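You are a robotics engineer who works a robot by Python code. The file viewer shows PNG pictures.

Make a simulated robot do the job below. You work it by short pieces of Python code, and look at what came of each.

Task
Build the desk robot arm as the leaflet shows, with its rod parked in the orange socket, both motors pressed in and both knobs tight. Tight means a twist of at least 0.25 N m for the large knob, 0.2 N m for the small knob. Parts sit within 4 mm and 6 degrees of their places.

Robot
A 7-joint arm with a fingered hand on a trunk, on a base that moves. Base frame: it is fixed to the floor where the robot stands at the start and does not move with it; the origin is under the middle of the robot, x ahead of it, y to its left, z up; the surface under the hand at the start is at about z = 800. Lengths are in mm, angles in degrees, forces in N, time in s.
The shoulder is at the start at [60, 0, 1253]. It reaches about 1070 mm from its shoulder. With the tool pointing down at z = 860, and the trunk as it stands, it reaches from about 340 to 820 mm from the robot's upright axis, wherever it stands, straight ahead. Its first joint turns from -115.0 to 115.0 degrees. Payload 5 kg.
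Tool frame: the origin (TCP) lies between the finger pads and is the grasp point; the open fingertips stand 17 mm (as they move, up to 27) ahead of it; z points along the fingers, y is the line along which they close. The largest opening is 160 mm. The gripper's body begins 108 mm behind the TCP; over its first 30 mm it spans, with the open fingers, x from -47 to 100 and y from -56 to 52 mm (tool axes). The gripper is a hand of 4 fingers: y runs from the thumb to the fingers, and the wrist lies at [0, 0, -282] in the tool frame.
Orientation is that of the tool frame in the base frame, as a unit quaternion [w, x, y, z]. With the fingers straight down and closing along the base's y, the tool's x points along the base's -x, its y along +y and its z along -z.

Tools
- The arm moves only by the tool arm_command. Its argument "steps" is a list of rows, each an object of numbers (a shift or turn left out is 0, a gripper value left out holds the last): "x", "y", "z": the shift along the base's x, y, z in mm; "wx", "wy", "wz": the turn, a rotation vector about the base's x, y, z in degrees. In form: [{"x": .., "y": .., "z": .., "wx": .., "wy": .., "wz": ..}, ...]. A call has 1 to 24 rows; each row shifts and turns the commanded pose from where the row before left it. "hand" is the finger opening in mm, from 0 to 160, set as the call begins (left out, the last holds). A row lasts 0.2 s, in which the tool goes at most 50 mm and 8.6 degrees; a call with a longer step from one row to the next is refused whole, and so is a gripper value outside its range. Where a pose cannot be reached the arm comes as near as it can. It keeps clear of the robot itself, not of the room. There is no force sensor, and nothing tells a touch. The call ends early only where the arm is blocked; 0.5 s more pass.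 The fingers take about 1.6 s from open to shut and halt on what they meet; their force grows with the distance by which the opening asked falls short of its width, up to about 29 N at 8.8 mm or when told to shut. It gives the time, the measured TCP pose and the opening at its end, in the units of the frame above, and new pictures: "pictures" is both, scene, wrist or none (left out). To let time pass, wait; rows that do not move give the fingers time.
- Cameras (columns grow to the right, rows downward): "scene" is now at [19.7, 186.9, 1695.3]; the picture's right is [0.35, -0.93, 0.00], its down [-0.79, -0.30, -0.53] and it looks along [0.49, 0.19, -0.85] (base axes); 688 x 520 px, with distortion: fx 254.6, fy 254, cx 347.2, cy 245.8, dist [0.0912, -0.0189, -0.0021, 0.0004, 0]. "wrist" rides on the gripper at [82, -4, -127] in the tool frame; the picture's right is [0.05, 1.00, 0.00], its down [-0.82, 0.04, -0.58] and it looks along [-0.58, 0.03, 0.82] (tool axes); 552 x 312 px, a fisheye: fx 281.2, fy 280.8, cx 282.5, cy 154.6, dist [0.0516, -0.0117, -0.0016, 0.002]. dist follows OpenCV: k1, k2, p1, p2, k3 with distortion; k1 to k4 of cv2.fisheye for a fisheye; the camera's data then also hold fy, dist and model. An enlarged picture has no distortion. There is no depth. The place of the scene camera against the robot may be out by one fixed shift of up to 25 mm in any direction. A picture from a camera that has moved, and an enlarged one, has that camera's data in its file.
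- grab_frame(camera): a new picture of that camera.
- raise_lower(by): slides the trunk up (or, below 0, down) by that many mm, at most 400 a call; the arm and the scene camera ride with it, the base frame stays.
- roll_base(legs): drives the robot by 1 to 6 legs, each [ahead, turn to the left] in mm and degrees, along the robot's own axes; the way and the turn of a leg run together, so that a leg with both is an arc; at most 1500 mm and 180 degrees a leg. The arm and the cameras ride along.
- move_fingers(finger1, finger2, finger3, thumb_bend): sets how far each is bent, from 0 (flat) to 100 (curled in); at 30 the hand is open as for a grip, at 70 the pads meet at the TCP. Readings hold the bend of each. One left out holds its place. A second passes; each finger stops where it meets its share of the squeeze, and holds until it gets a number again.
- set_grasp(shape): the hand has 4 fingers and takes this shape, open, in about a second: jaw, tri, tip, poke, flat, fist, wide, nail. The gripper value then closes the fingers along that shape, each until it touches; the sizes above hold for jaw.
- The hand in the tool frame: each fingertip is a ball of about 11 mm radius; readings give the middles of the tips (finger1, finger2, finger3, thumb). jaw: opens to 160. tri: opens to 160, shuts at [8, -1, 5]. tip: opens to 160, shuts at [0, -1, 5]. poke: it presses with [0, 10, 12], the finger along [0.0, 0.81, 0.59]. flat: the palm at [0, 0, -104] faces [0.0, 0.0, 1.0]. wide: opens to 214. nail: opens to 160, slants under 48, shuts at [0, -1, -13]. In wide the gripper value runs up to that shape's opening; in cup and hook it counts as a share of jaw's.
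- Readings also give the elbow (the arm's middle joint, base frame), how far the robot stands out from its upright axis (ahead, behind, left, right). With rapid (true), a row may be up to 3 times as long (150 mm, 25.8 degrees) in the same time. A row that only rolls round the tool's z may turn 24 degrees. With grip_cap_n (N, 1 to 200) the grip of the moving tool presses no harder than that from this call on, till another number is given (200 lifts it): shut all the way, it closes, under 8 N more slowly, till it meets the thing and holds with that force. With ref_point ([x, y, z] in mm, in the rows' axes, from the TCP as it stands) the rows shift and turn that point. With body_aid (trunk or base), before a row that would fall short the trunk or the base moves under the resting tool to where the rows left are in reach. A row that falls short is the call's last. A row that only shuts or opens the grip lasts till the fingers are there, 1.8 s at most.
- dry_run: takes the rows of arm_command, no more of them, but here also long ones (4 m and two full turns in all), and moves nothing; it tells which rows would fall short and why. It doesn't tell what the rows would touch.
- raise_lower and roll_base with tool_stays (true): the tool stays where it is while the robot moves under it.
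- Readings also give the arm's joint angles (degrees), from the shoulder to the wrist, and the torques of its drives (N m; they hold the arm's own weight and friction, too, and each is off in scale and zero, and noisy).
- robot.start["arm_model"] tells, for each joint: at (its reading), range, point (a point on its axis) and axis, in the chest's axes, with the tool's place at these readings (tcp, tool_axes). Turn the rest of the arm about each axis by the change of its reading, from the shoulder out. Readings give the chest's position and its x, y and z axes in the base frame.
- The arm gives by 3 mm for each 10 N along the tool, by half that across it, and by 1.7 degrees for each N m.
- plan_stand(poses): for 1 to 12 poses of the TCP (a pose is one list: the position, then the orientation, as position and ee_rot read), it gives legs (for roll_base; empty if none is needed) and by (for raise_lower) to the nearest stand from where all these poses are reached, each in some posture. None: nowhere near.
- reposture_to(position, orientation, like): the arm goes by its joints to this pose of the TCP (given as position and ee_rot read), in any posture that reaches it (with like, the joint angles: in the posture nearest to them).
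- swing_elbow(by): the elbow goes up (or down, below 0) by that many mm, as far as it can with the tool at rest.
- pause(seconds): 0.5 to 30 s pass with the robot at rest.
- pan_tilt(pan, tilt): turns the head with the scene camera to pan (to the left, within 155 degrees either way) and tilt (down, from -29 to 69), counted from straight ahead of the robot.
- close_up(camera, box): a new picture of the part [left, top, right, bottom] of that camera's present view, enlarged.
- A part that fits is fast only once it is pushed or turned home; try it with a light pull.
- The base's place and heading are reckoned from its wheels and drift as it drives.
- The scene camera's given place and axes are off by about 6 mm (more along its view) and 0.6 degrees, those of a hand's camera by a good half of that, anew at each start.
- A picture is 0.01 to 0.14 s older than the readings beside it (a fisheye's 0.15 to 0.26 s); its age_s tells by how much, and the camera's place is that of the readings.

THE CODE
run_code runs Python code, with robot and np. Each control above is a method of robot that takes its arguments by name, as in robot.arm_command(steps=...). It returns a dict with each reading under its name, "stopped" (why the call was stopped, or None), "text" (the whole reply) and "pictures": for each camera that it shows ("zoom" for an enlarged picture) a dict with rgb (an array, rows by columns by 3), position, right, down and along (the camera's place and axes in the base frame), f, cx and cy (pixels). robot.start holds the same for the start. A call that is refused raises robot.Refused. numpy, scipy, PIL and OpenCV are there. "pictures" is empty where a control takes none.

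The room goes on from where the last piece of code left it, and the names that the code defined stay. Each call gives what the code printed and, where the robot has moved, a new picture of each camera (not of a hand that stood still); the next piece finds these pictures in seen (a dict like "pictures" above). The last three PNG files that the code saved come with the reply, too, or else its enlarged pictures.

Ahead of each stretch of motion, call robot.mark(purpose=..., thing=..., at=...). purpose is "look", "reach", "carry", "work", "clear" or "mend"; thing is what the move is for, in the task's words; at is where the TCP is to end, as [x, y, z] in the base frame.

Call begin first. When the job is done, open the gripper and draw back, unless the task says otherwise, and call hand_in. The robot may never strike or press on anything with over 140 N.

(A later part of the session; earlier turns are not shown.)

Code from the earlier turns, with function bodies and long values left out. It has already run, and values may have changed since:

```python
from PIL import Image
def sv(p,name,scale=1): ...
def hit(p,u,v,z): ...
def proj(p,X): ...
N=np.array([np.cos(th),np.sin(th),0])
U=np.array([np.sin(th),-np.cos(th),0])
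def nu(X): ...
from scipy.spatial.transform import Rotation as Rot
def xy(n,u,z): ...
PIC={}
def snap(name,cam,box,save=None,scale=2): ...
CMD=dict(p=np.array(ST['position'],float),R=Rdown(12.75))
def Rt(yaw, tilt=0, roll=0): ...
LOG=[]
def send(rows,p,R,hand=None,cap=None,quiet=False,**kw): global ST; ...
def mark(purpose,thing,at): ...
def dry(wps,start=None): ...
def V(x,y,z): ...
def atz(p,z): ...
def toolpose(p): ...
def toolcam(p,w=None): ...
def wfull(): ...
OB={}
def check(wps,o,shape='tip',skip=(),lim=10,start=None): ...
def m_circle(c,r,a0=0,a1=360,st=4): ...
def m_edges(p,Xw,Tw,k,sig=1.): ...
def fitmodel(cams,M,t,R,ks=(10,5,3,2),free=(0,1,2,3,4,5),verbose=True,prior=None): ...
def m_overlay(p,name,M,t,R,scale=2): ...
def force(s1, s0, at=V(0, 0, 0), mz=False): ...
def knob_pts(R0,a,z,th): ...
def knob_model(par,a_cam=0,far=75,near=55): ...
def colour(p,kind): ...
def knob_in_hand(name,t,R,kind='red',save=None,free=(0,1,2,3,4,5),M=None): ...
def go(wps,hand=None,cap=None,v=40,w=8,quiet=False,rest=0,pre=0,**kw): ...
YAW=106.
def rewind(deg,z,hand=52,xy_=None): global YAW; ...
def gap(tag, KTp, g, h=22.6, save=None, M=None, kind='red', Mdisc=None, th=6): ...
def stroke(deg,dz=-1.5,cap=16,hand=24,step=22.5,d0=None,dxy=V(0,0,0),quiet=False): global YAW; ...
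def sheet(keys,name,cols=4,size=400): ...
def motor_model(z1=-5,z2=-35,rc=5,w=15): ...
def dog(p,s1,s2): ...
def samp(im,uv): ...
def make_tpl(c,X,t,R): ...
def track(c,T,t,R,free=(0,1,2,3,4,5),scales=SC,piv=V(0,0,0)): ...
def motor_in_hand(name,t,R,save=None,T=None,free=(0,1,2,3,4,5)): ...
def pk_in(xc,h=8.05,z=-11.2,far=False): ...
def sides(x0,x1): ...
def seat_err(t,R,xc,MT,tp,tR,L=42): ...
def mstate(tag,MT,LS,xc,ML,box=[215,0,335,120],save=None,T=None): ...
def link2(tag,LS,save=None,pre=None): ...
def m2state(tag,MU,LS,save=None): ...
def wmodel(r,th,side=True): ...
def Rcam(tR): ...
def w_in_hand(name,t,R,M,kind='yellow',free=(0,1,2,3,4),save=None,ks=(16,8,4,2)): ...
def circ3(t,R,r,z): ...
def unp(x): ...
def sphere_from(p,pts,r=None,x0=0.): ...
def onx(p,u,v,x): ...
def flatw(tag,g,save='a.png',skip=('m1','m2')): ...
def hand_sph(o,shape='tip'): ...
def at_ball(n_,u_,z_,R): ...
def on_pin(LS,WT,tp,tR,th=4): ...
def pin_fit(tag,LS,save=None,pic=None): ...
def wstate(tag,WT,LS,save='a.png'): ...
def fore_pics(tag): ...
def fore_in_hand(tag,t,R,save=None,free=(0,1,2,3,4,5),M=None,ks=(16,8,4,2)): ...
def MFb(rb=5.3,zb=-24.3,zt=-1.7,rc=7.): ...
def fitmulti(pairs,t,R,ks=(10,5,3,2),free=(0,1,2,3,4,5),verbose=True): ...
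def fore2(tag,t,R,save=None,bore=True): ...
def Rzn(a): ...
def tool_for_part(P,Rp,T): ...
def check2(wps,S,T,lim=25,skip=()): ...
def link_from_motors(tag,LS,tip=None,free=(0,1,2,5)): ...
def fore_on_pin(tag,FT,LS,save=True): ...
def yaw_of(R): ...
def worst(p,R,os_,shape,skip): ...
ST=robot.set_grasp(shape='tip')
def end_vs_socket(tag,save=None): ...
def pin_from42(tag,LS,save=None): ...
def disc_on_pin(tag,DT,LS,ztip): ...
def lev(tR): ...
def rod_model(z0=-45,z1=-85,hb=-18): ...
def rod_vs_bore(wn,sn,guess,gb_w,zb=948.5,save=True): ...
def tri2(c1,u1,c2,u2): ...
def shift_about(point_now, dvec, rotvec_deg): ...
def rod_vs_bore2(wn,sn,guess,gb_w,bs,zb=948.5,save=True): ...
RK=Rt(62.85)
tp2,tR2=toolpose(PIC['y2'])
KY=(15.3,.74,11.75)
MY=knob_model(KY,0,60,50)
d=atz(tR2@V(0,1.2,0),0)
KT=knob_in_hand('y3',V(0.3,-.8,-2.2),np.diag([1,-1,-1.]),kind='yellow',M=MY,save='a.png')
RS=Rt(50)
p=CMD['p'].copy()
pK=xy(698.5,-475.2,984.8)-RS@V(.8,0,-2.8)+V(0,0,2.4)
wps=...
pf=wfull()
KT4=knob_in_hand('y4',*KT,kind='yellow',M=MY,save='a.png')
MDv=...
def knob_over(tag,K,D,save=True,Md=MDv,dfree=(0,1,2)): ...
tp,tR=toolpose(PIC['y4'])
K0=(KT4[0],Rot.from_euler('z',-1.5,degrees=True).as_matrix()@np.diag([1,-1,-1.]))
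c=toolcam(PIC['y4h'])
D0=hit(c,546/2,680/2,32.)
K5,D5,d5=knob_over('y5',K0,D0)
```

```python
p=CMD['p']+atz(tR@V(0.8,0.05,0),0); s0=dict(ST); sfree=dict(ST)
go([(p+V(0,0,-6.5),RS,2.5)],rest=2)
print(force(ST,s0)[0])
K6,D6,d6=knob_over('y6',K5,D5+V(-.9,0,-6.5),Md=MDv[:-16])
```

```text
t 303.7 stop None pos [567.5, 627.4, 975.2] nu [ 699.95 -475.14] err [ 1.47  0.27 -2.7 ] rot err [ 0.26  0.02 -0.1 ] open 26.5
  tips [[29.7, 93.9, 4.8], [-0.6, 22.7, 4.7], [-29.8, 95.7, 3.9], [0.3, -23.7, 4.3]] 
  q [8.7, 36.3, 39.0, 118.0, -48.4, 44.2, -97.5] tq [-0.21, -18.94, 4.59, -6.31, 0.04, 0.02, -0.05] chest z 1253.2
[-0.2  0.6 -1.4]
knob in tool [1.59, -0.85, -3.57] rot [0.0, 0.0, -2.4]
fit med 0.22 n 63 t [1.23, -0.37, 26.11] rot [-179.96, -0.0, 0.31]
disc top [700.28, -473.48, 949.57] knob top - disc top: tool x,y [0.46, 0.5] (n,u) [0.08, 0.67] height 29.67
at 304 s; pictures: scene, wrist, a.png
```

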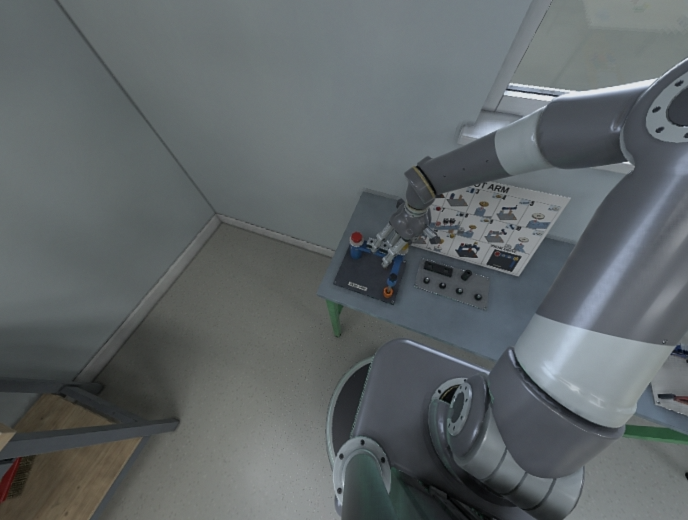

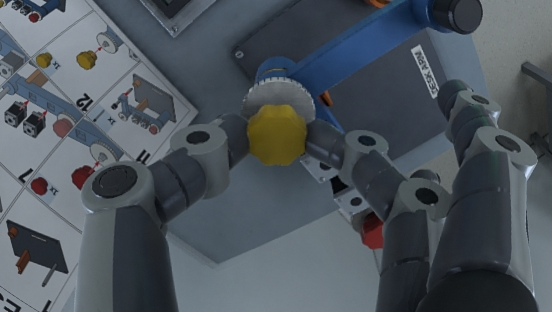

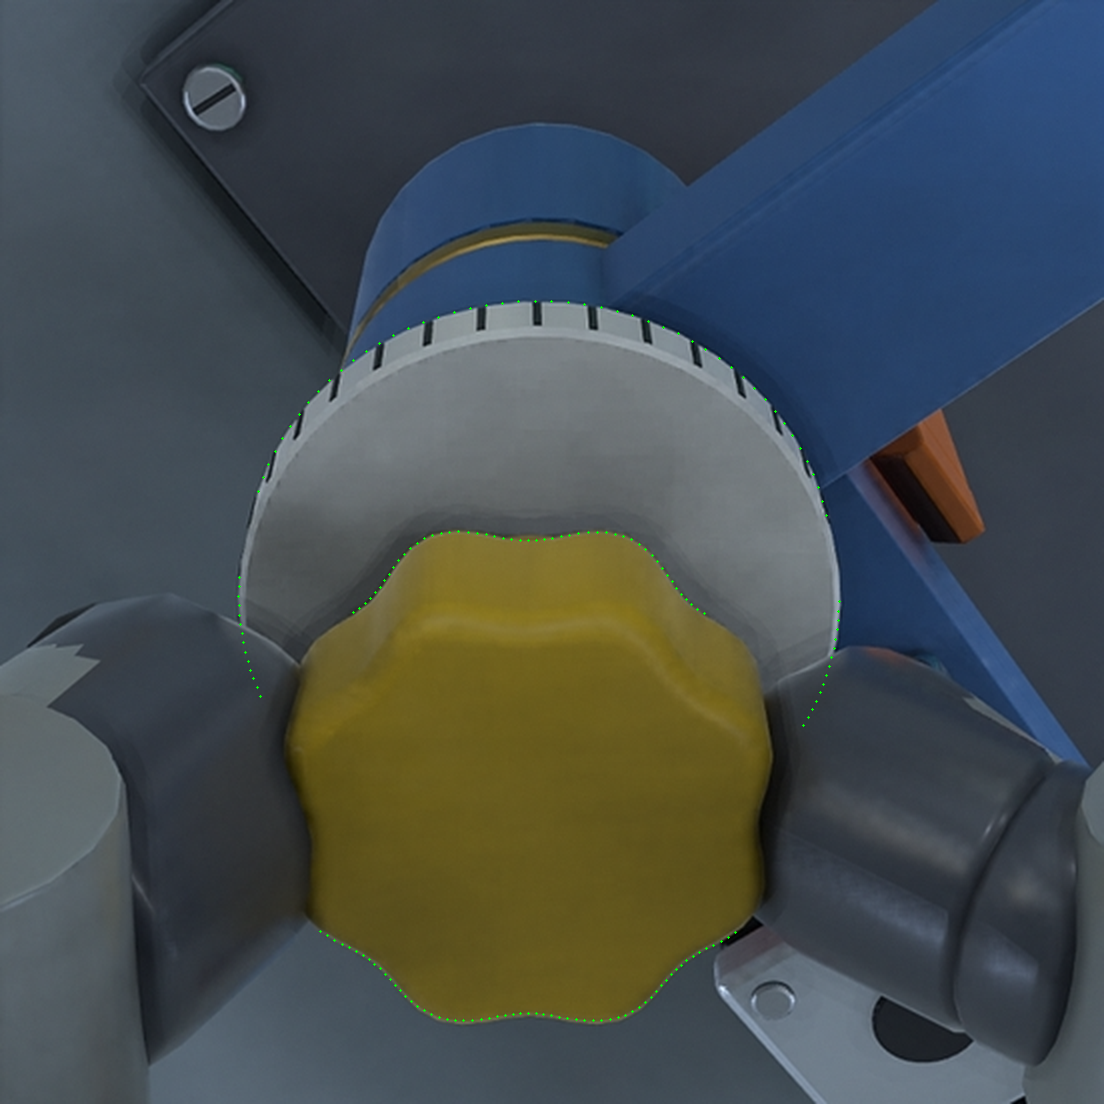

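```python
Kf=knob_in_hand('y6',*K6,kind='yellow',M=MY)
snap('sy6','scene',[390,232,420,262],'b.png',2)
im=Image.new('RGB',(1104,900))
for i,k in enumerate(('y2','y5','y6')):
    im.paste(Image.fromarray(PIC[k]['rgb']).crop((184,140,404,200)).resize((1104,300),Image.LANCZOS),(0,300*i))
im.save('a.png')
```

```text
knob in tool [1.63, -0.88, -2.87] rot [-0.2, -3.2, -2.6]
at 304 s; pictures: b.png, a.png
```

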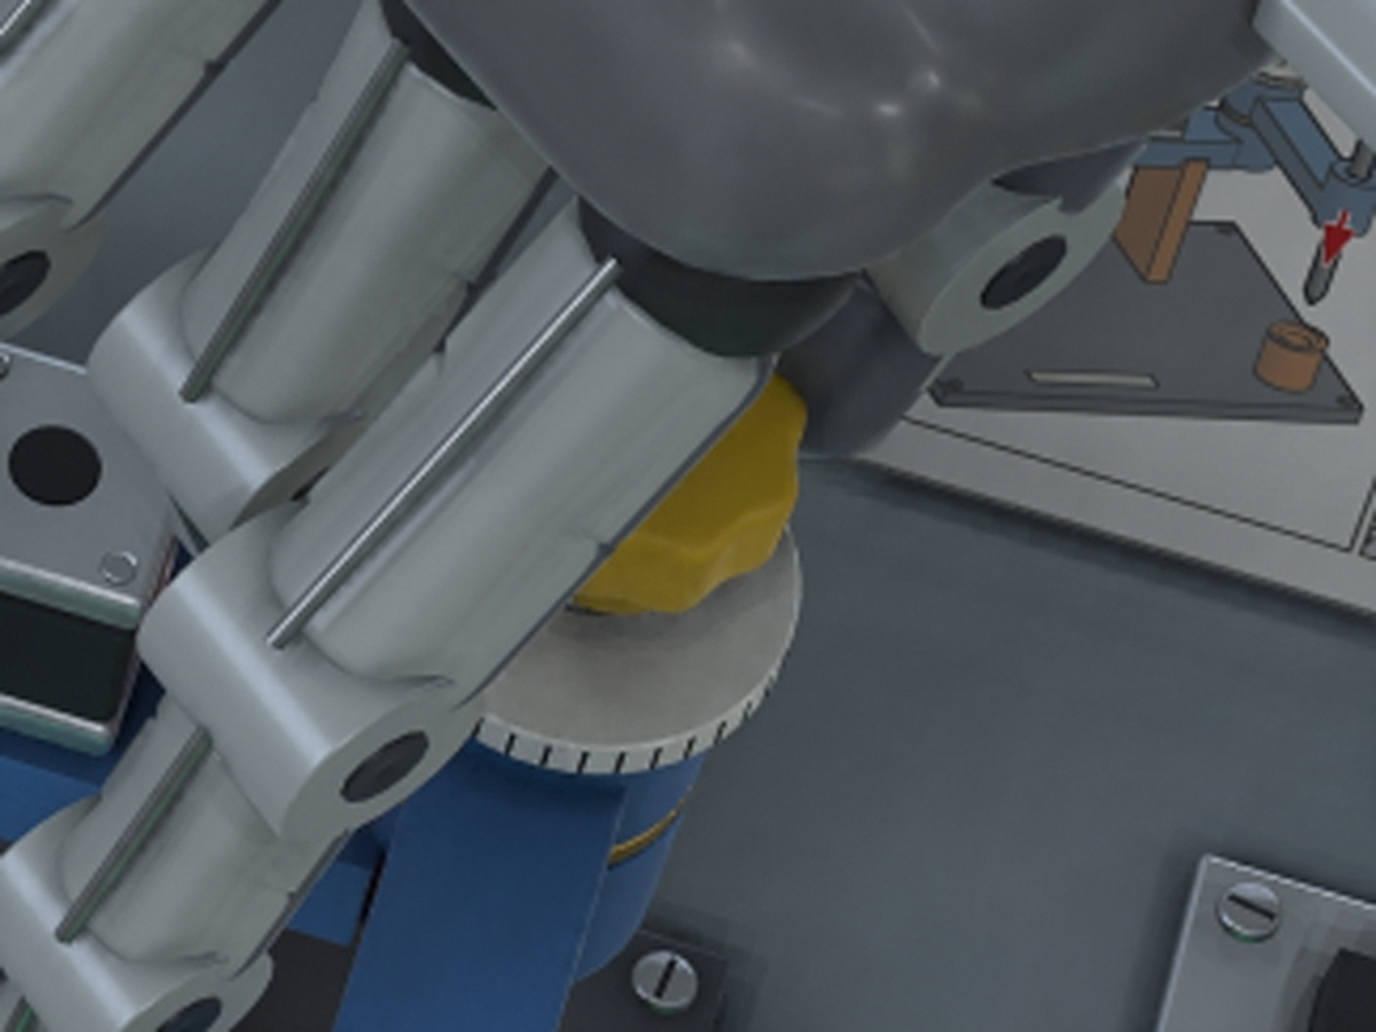

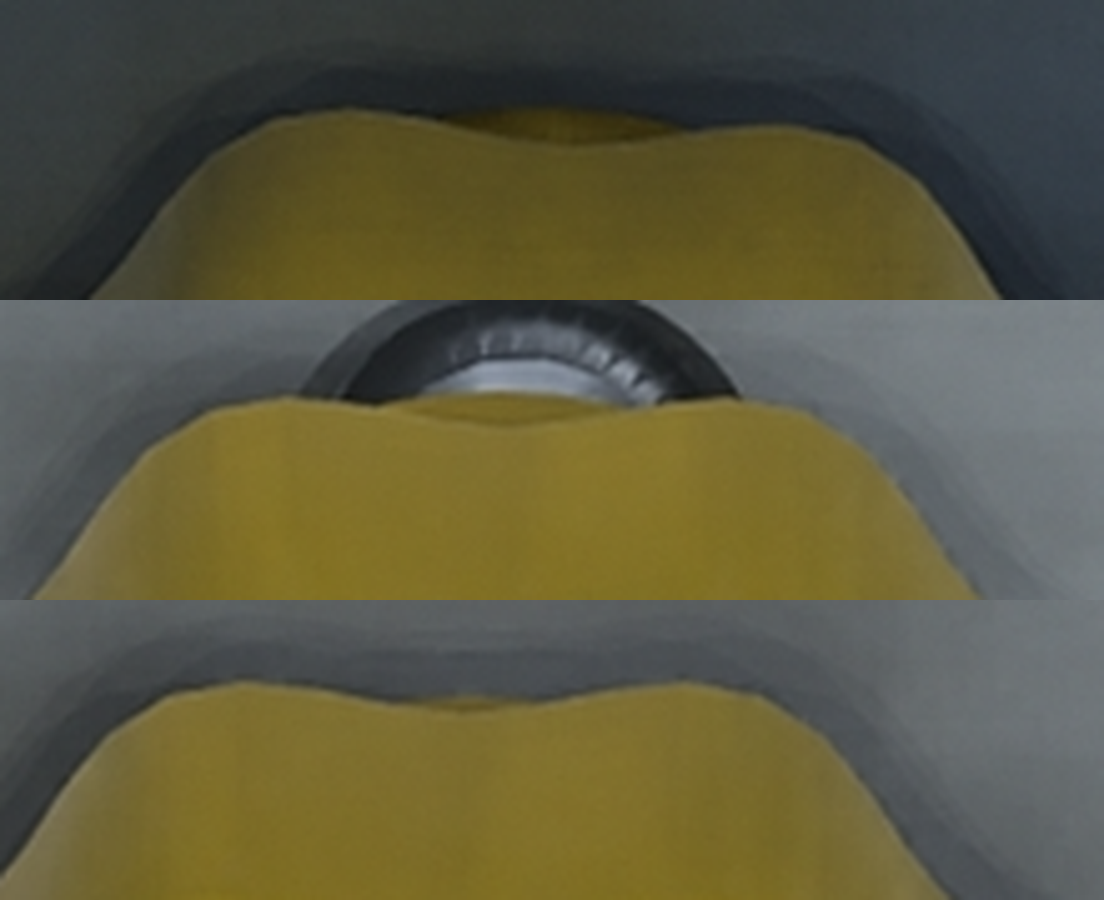

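```python
tp,tR=toolpose(PIC['y6'])
p=CMD['p']+atz(tR@V(-0.5,0.3,0),0)
mark('work','small knob',xy(698.5,-475.2,968))
go([(p+V(0,0,-3.0),RS,1.)],rest=2)
print(force(ST,sfree)[0])
MDs=np.vstack([m_circle((0,0,-5.5),22,-72,73,3),m_circle((0,0,-.5),22,80,90,2),m_circle((0,0,-.5),22,-90,-79,2)])
K7,D7,d7=knob_over('y7',K6,D6+V(.5,-.3,-2.5),Md=MDs)
Kf=knob_in_hand('y7',*K7,kind='yellow',M=MY)
def slivers(keys):
    im=Image.new('RGB',(1104,300*len(keys)))
    for i,k in enumerate(keys): im.paste(Image.fromarray(PIC[k]['rgb']).crop((174,140,394,200)).resize((1104,300),Image.LANCZOS),(0,300*i))
    im.save('b.png')
slivers(('y5','y6','y7'))
```

```text
t 305.0 stop None pos [567.6, 628.8, 973.0] nu [ 700.38 -476.48] err [ 1.61  1.08 -1.9 ] rot err [ 0.16 -0.04 -0.1 ] open 27.0
  tips [[29.7, 93.9, 4.8], [0.1, 23.0, 5.9], [-29.8, 95.7, 3.9], [-0.2, -24.6, 2.7]] 
  q [8.4, 36.6, 38.7, 117.9, -48.6, 44.0, -97.1] tq [1.74, -18.19, 3.48, -5.43, -0.23, 0.44, 0.01] chest z 1253.2
[-0.6  2.9  0.3]
knob in tool [1.5, -0.13, -3.13] rot [0.0, 0.0, -3.5]
fit med 0.17 n 55 t [2.17, -0.31, 23.99] rot [-179.96, -0.0, 0.4]
disc top [699.32, -474.97, 949.87] knob top - disc top: tool x,y [-0.54, -0.16] (n,u) [0.23, -0.52] height 27.13
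knob in tool [1.51, -0.18, -2.94] rot [-0.3, -0.9, -3.7]
at 305 s; pictures: scene, wrist, a.png, b.png
```

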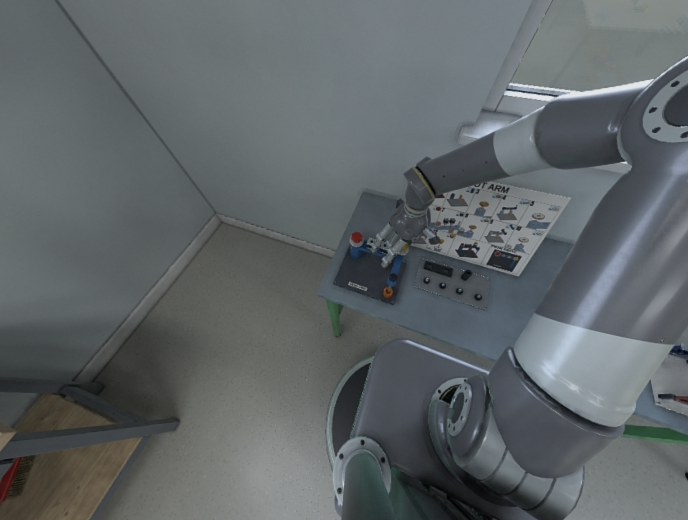

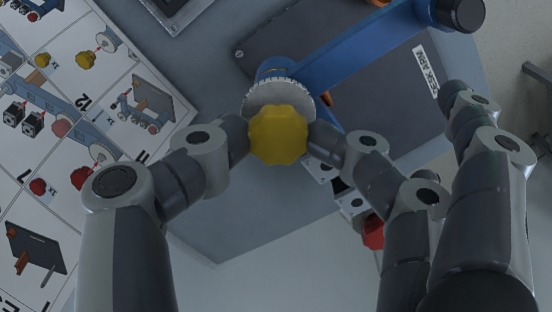

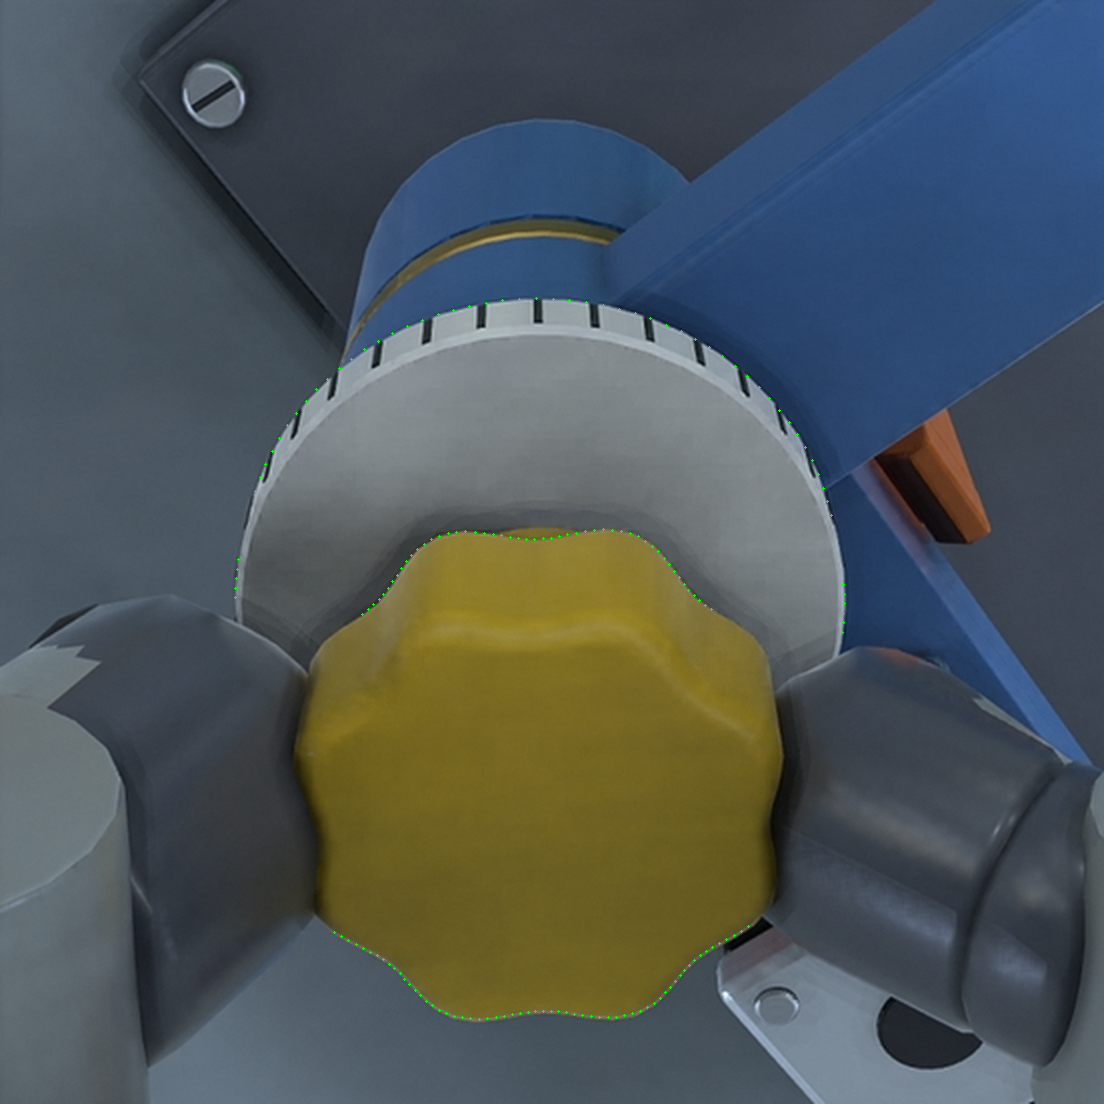

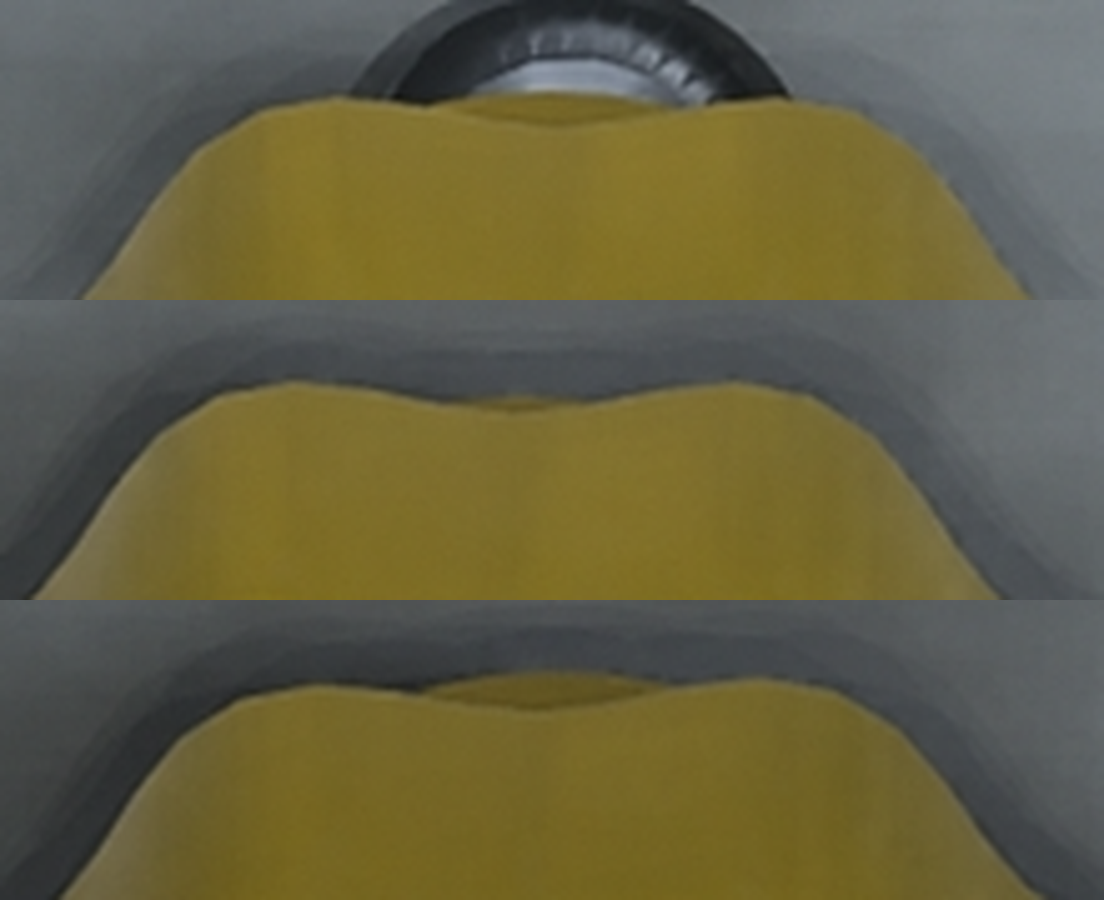

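```python
def screw(deg,dz,tk,hand=None,cap=None,d0=V(0,0,0),wait=0,step=22.5,rest=1,dA=V(0,0,0),quiet=False):
    # turn about the knob's own axis (tk: its place in the tool frame)
    global YAW
    n=int(np.ceil(abs(deg)/step-1e-6)); tk=atz(tk,0); p=CMD['p']+d0; A=p+Rt(YAW)@tk
    rows=([dict(x=float(d0[0]),y=float(d0[1]),z=float(d0[2]))] if np.any(d0) else [])+[dict(x=0.)]*wait
    for i in range(1,n+1):
        q=A+atz(dA,dz)*i/n-Rt(YAW+deg*i/n)@tk; d=q-p; p=q; rows.append(dict(x=float(d[0]),y=float(d[1]),z=float(d[2]),wz=deg/n))
    r=send(rows+[dict(x=0.)]*rest,p,Rt(YAW+deg),hand,cap,quiet); YAW+=deg; return r
YAW=50.
check([(CMD['p']+V(0,0,-7),Rt(y)) for y in range(50,-221,-45)],27,'tip',lim=16,skip=('pin','disc2'))
dry([(CMD['p'],Rt(y)) for y in range(50,-221,-45)])
screw(-270,-0.9,V(1.1,-.2,0),d0=V(0,0,-1.8)-0.25*U,rest=2)
print(ST['text'].split('joints allow')[1][:60])
K8,D8,d8=knob_over('y8',K7,D7+V(0,0,-1.5),Md=MDs); Kf=knob_in_hand('y8',*K8,kind='yellow',M=MY)
slivers(('y5','y7','y8'))
```

```text
clearance {('thumb', 'fhub'): (9.3, [699.0, -476.0, 968.0]), ('f2', 'fhub'): (8.7, [699.0, -476.0, 968.0]), ('f3', 'm1'): (14.4, [699.0, -476.0, 968.0]), ('f1', 'm1'): (14.4, [699.0, -476.0, 968.0])}
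every row is in reach
fingertips at the last pose, as now bent (base frame): [[552.0, 530.0, 967.0], [557.0, 607.0, 967.0], [498.0, 556.0, 968.0], [578.0, 649.0, 969.0]]
t 308.1 stop None pos [563.7, 628.3, 971.4] nu [ 696.47 -476.92] err [-0.85  1.11 -0.8 ] rot err [ 0.03  0.11 -0.05] open 26.6
  tips [[29.7, 93.9, 4.8], [0.0, 22.0, 5.0], [-29.8, 95.7, 3.9], [-0.7, -25.3, 3.2]] 
  q [-44.5, 32.4, -23.5, 118.1, 12.7, 39.3, 124.1] tq [3.77, -17.53, -4.26, -6.59, -1.13, -1.6, -0.03] chest z 1253.3
 a turn about the tool's z of: [120.0, -350.0]
trunk travel 
knob in tool [1.84, -0.62, -4.23] rot [0.0, 0.0, -4.6]
fit med 0.20 n 55 t [2.23, -0.5, 22.21] rot [-179.97, -0.0, 0.41]
disc top [698.52, -476.13, 950.55] knob top - disc top: tool x,y [-0.28, 0.14] (n,u) [-0.12, -0.29] height 26.45
knob in tool [1.83, -0.43, -3.89] rot [1.3, -1.4, -4.0]
at 308 s; pictures: scene, wrist, a.png, b.png
```

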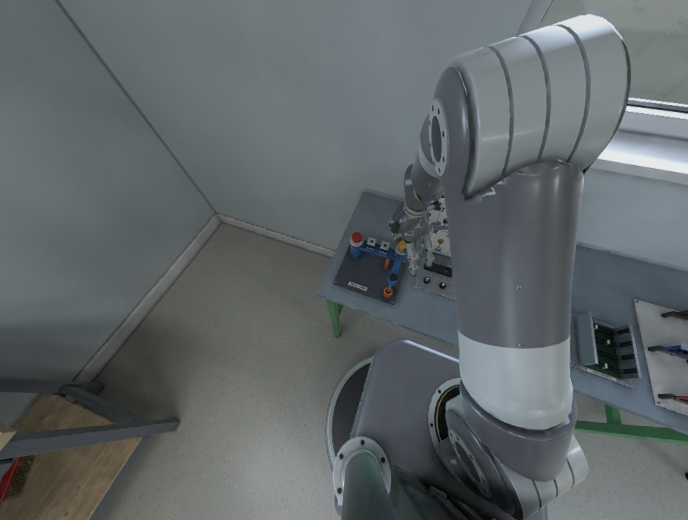

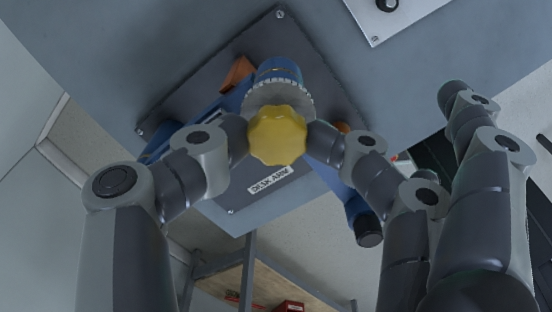

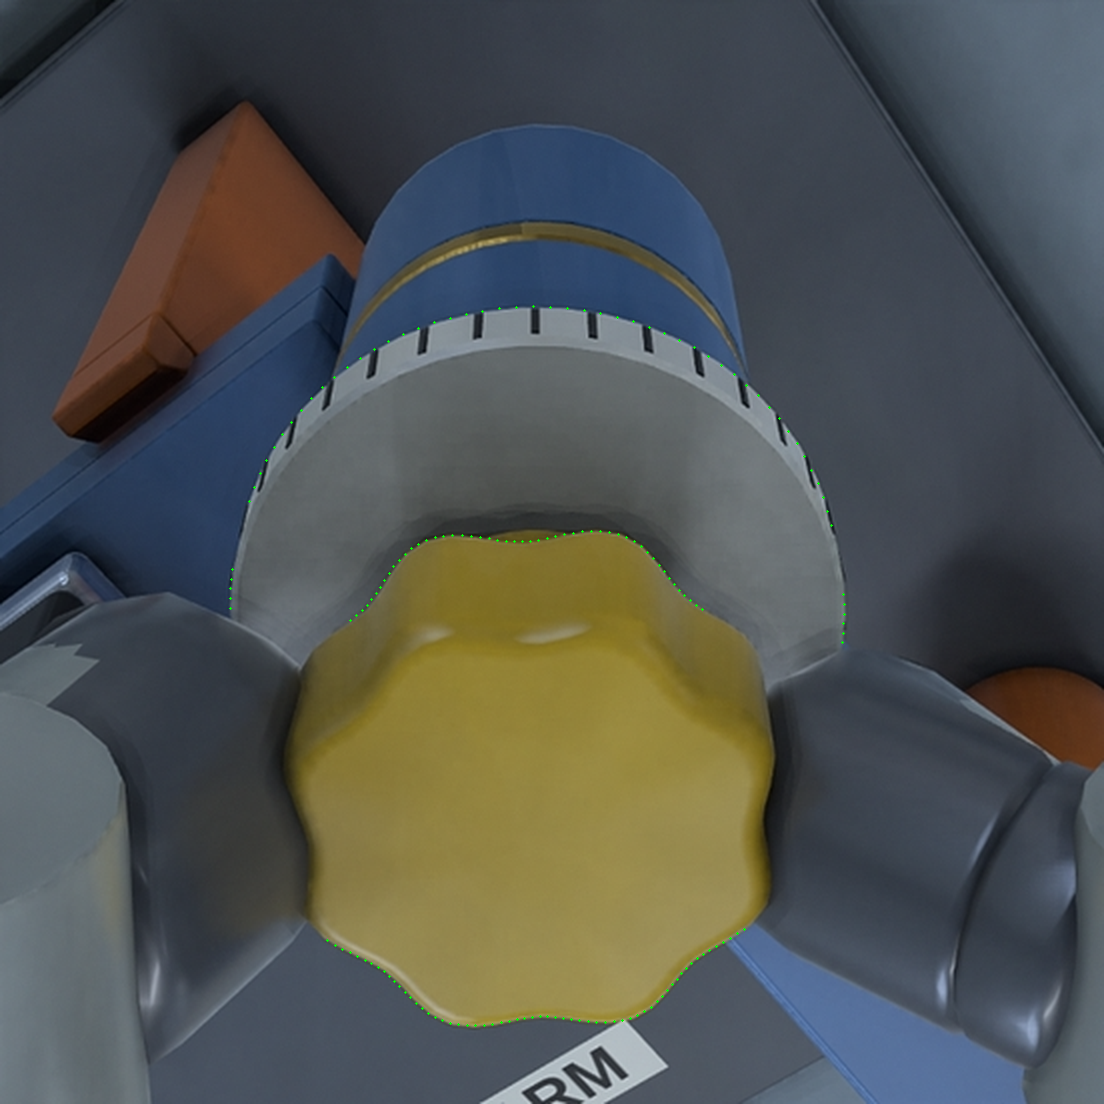

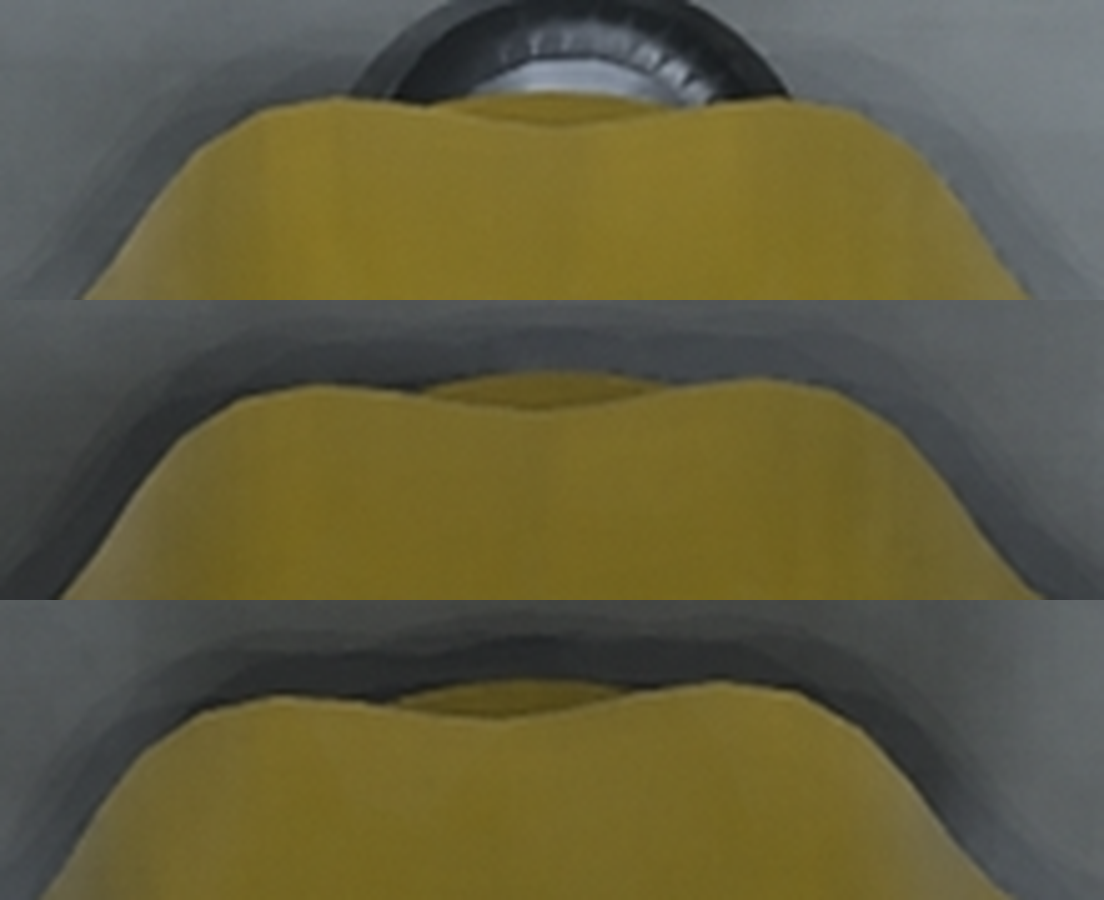

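```python
def knob_free(tag,K,save=False):
    snap(tag,'wrist',[222,75,332,185]); c=colour(toolcam(PIC[tag]),'yellow'); best=None
    # seed from the colour blob
    m=c['_g'][...,0]>30; ys,xs=np.nonzero(m); g=hit(c,xs.mean(),ys.mean()+24,K[0][2])
    for a in (0,15,-15):
        t,R=fitmodel([c],MY,g,Rot.from_euler('z',a,degrees=True).as_matrix()@np.diag([1,-1,-1.]),ks=(14,8,4,3),free=(0,1,2,5),verbose=False)
        i,e,n_=m_edges(c,t+MY[:,:3]@R.T,MY[:,3:]@R.T,6); r_=np.mean(np.minimum(abs(((proj(c,t+MY[i,:3]@R.T)-e)*n_).sum(1)),3))+3*(1-len(i)/len(MY))
        if best is None or r_<best[0]: best=(r_,t,R)
    r_,t,R=best; a=np.degrees(Rot.from_matrix(R@np.diag([1,-1,-1.])).as_rotvec()[2]); a=(a+22.5)%45-22.5
    ax=CMD['p']+CMD['R']@t
    print('knob in tool',t.round(2).tolist(),'turn',round(a,1),'res',round(r_,2),'its top in commanded terms',nu(ax).round(2).tolist())
    if save: m_overlay(c,'a.png',MY,t,R)
    return (t,Rot.from_euler('z',a,degrees=True).as_matrix()@np.diag([1,-1,-1.])),a,ax
send([dict(z=1.)]+[dict(x=0.)]*1,CMD['p']+V(0,0,1),CMD['R'],hand=44)
Ka,aa,axB=knob_free('y9',K8)
AX=CMD['p']+CMD['R']@V(1.1,-.2,0); print(nu(AX))
KXY=xy(699.0,-476.0,0)+Rt(53)@V(0,0,0)
print(nu(LOG[-3][0]+Rt(50)@V(1.1,-.2,0)))
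```

```text
t 309.1 stop None pos [565.7, 627.5, 968.0] nu [ 698.22 -475.67] err [ 1.15  0.31 -5.2 ] rot err [-0.11  0.03 -0.16] open 44.0
  tips [[30.3, 110.8, -4.2], [-0.4, 32.2, 6.5], [-31.1, 109.3, -2.6], [0.4, -33.9, 4.4]] 
  q [-44.5, 32.7, -23.5, 118.0, 12.6, 39.2, 124.1] tq [-0.51, -19.5, -1.85, -6.09, -0.1, -0.1, 0.06] chest z 1252.5
knob in tool [-1.41, 0.15, -5.54] turn -4.5 res 0.83 its top in commanded terms [695.85, -476.44, 978.74]
[ 698.  -475.1  973.2]
[ 698.  -474.8  974.9]
at 309 s; pictures: scene, wrist, 1096_zoom.png
```

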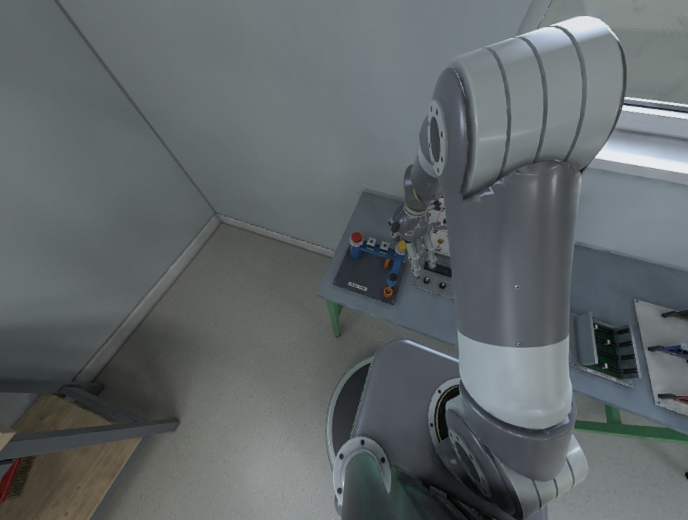

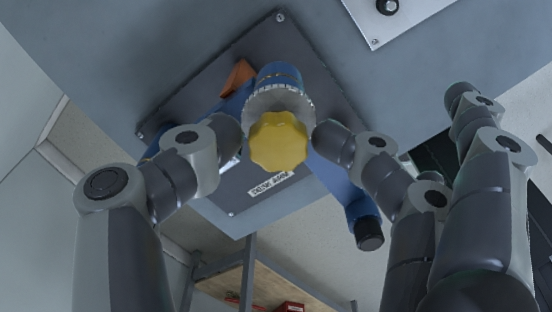

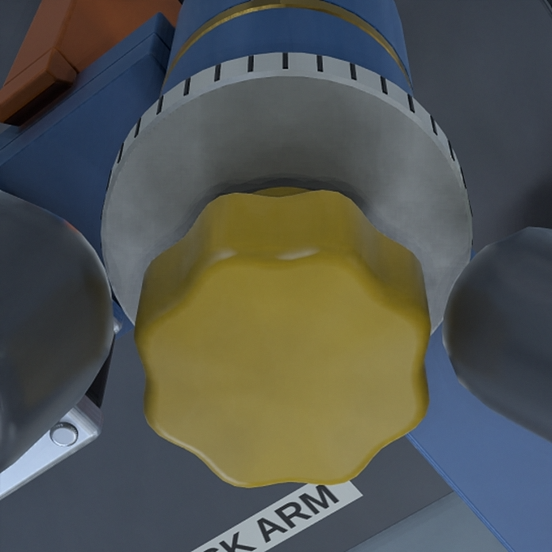

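```python
A50=xy(698.0,-475.2,0); TK=V(.6,-.5,0)
def back(yaw,z,A=None,hand=44,pre=0,rest=1):
    global YAW
    A=A50 if A is None else A
    q=atz(A-Rt(yaw)@TK,z); d=q-CMD['p']; deg=yaw-YAW; n=int(np.ceil(abs(deg)/23.))
    rows=[dict(x=0.)]*pre+[dict(x=d[0]/n,y=d[1]/n,z=d[2]/n,wz=deg/n) for i in range(n)]+[dict(x=0.)]*rest
    YAW=yaw; return send(rows,q,Rt(yaw),hand)
back(54.5,973.3,hand=None)
Ka,aa,axA=knob_free('y10',(V(.6,-.5,-3),None),save=True)
```

```text
t 312.1 stop None pos [566.4, 627.3, 971.1] nu [ 698.85 -475.31] err [ 1.05 -0.44 -2.2 ] rot err [ 0.16 -0.03  0.04] open 44.5
  tips [[29.8, 121.9, -12.0], [-0.4, 32.2, 6.5], [-30.7, 125.3, -14.7], [0.4, -33.9, 4.4]] 
  q [8.7, 37.0, 38.8, 118.1, -49.2, 43.8, -101.4] tq [-0.41, -18.92, 4.49, -6.2, 0.19, -0.14, 0.0] chest z 1252.5
knob in tool [-0.73, 0.69, -5.3] turn -0.1 res 0.53 its top in commanded terms [697.81, -476.97, 978.6]
at 312 s; pictures: scene, wrist, a.png
```

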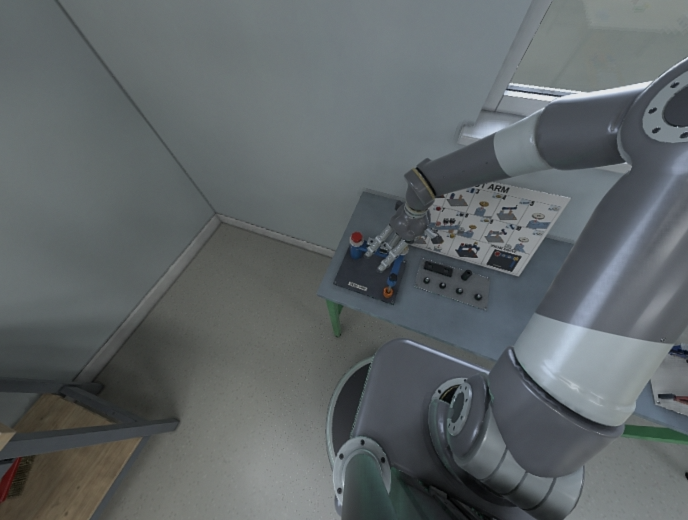

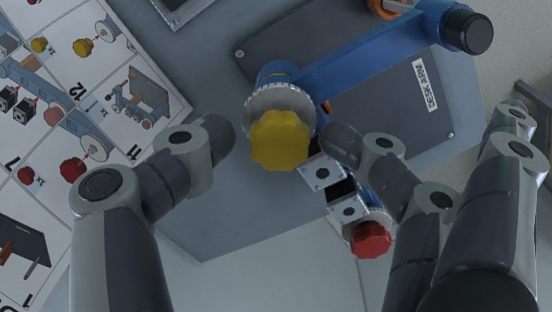

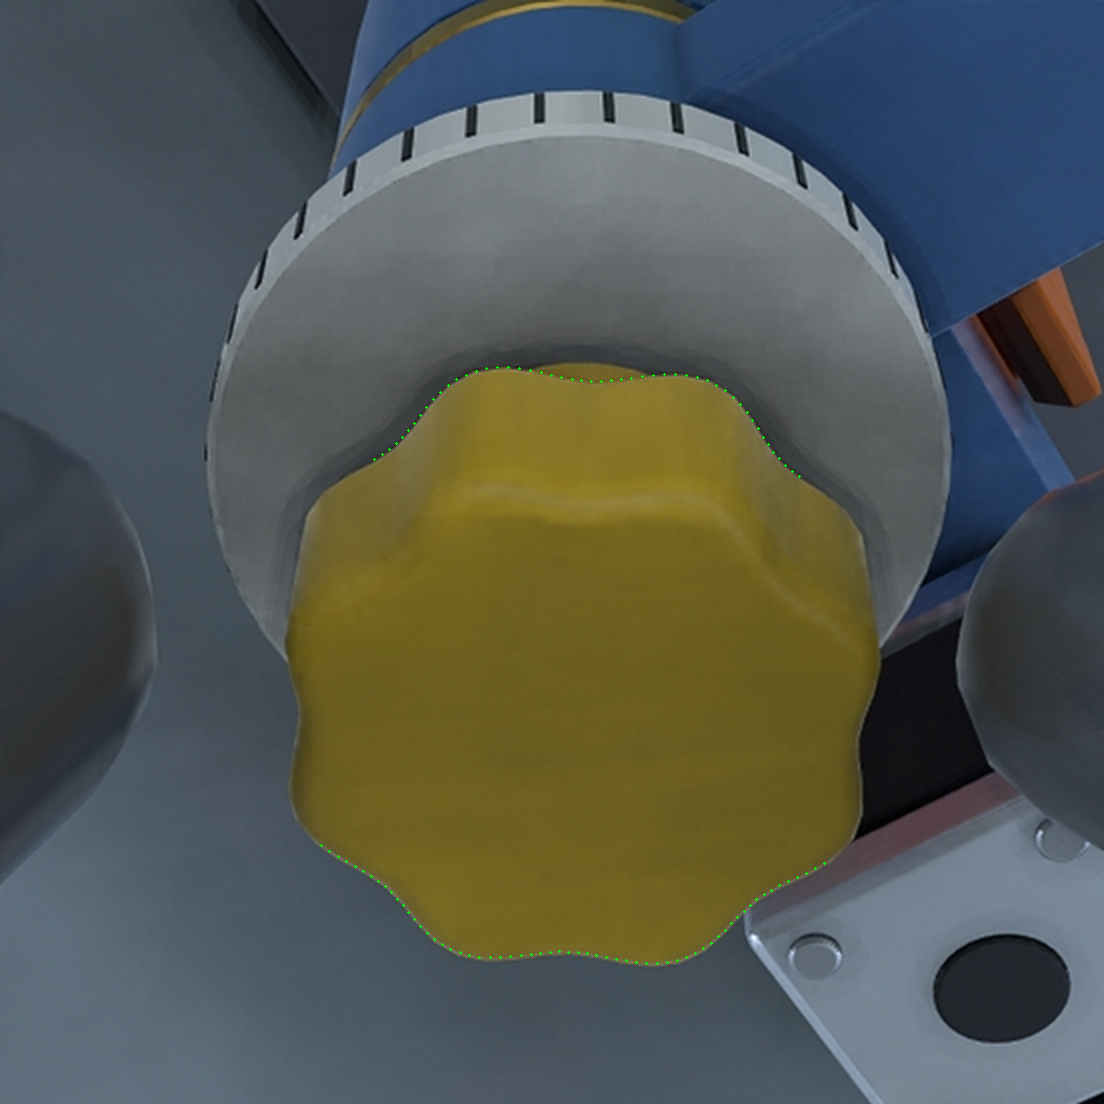

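```python
A50=xy(697.8,-476.7,0); DA=-1.6*N+0.3*U
def regrip_stroke(ztop,deg=-270,cap=16,hand=17,dz=None,step=22.5,rest=1):
    q=atz(A50-Rt(YAW)@TK,ztop-2.9)
    return screw(deg,(deg/360*1.25-0.2) if dz is None else dz,TK,hand=hand,cap=cap,d0=q-CMD['p']+V(0,0,1e-6),wait=2,dA=DA*abs(deg)/270,step=step,rest=rest)
def height(tag,K,D):
    K,D,d=knob_over(tag,K,D,Md=MDs); tp,tR=toolpose(PIC[tag]); xo=(lev(tR).T@(K[0]-D))[0]
    print('   coaxial height',round(d[2]-xo/0.53,2),'J7',ST['joint torques'][6]); return K,D
regrip_stroke(978.6)
K9,D9=height('y11',(V(.9,-.5,-3),np.diag([1,-1,-1.])),V(1.2,-.5,22.5))
```

```text
t 315.5 stop None pos [564.3, 626.5, 971.4] nu [ 696.62 -475.03] err [ 1.48 -0.99 -3.16] rot err [-0.04 -0.23 -0.57] open 27.7
  tips [[30.7, 107.5, -2.2], [-0.1, 22.1, 5.1], [-30.0, 93.9, 3.8], [0.0, -25.0, 4.4]] 
  q [-43.7, 32.1, -22.5, 118.6, 11.9, 38.3, 121.2] tq [1.76, -19.9, -2.5, -5.67, -0.53, 0.17, -0.01] chest z 1254.0
knob in tool [1.3, -0.45, -4.2] rot [0.0, 0.0, -3.4]
fit med 0.17 n 54 t [1.52, -0.27, 21.52] rot [179.87, 0.0, 0.19]
disc top [698.18, -475.92, 950.5] knob top - disc top: tool x,y [-0.27, 0.12] (n,u) [-0.15, -0.26] height 25.73
   coaxial height 26.24 J7 -0.01
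at 316 s; pictures: scene, wrist, a.png
```

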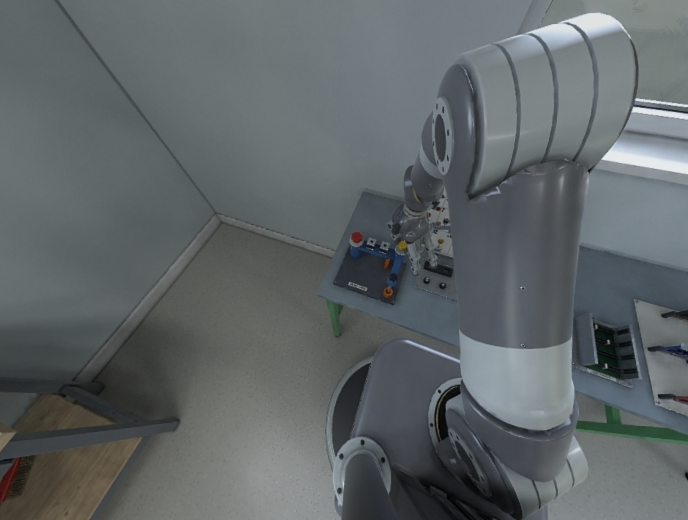

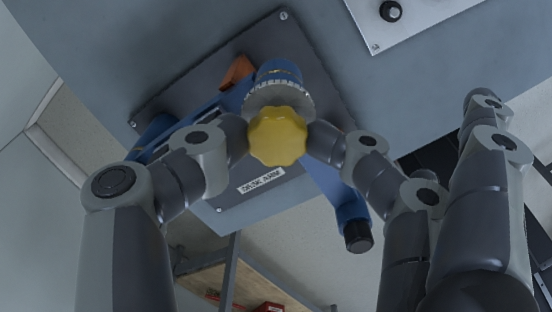

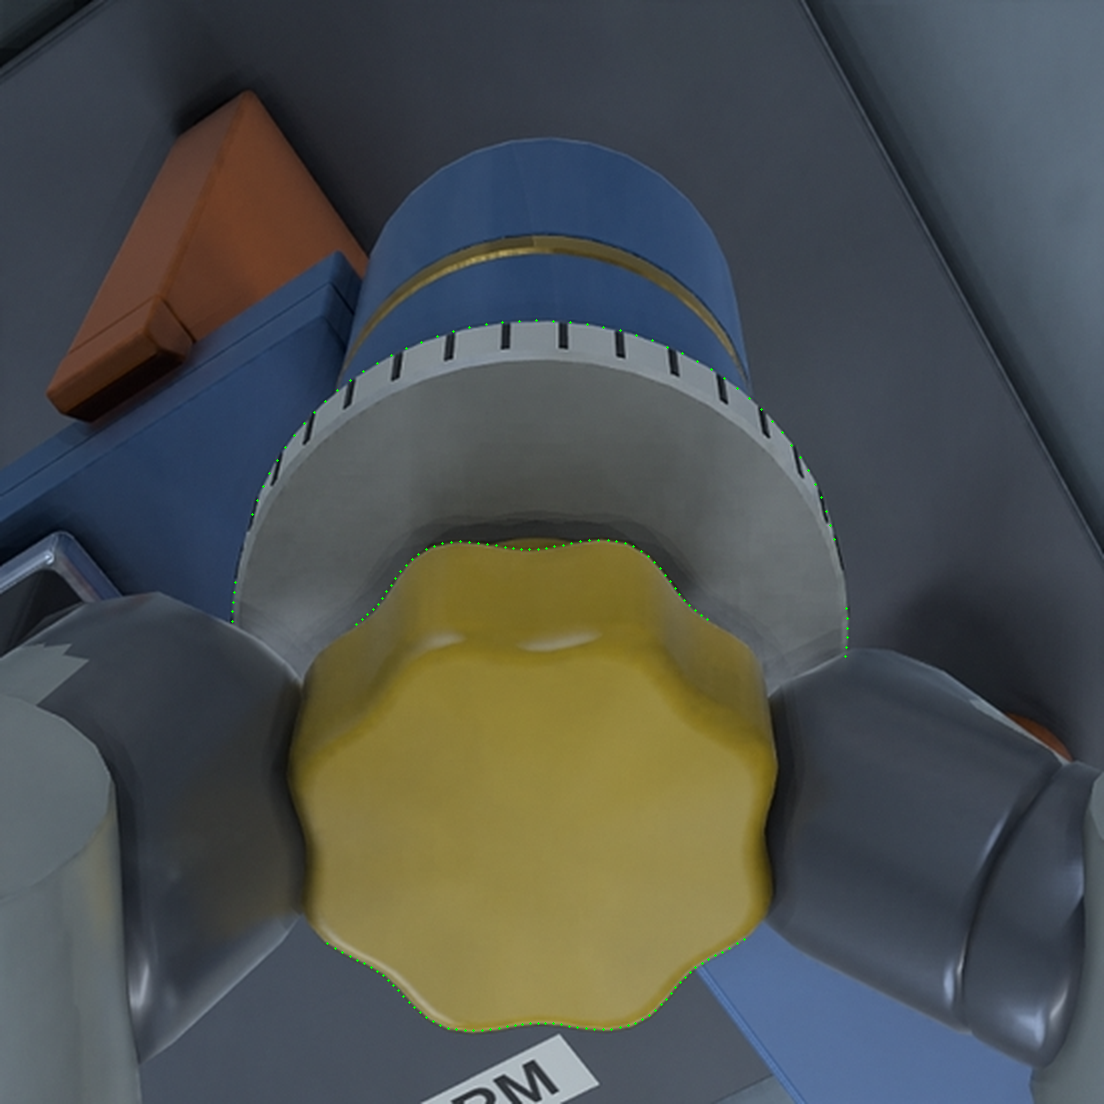

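```python
back(55,974.9,pre=1,rest=1)
Ka,aa,axA=knob_free('y12',(V(.6,-.5,-3),None))
A50=A50*.3+atz(axA,0)*.7 if np.linalg.norm((axA-A50)[:2])<3 else A50
regrip_stroke(977.7,deg=-276,step=23)
K10,D10=height('y13',(V(.9,-.5,-3),np.diag([1,-1,-1.])),V(1.2,-.5,21.5))
```

```text
t 319.5 stop None pos [567.3, 627.3, 971.0] nu [ 699.73 -475.09] err [ 2.5  -1.84 -3.9 ] rot err [ 0.03 -0.25  0.27] open 44.4
  tips [[30.1, 122.1, -12.4], [-0.5, 32.6, 6.4], [-29.5, 125.4, -14.9], [0.6, -35.1, 4.9]] 
  q [9.4, 37.3, 40.0, 118.0, -50.6, 44.5, -101.1] tq [-0.46, -19.02, 4.61, -5.83, 0.18, -0.11, 0.0] chest z 1252.9
knob in tool [0.92, 1.07, -3.2] turn -2.7 res 0.66 its top in commanded terms [696.32, -477.34, 978.1]
t 322.8 stop None pos [563.8, 628.9, 969.9] nu [ 696.71 -477.48] err [ 2.14  1.16 -3.74] rot err [ 0.17  0.2  -0.58] open 25.5
  tips [[30.3, 95.9, 3.5], [0.0, 22.0, 6.0], [-29.8, 98.9, 3.9], [0.1, -25.4, 4.1]] 
  q [-44.0, 32.4, -22.9, 118.3, 12.8, 38.8, 125.6] tq [1.49, -18.77, -2.81, -6.4, -0.64, -0.42, 0.07] chest z 1253.0
knob in tool [1.44, -0.24, -4.1] rot [0.0, 0.0, -5.3]
fit med 0.20 n 56 t [1.84, -0.08, 20.54] rot [179.8, -0.0, -0.25]
disc top [698.27, -476.95, 950.27] knob top - disc top: tool x,y [-0.33, 0.08] (n,u) [-0.19, -0.28] height 24.64
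   coaxial height 25.26 J7 0.07
at 323 s; pictures: scene, wrist, a.png
```

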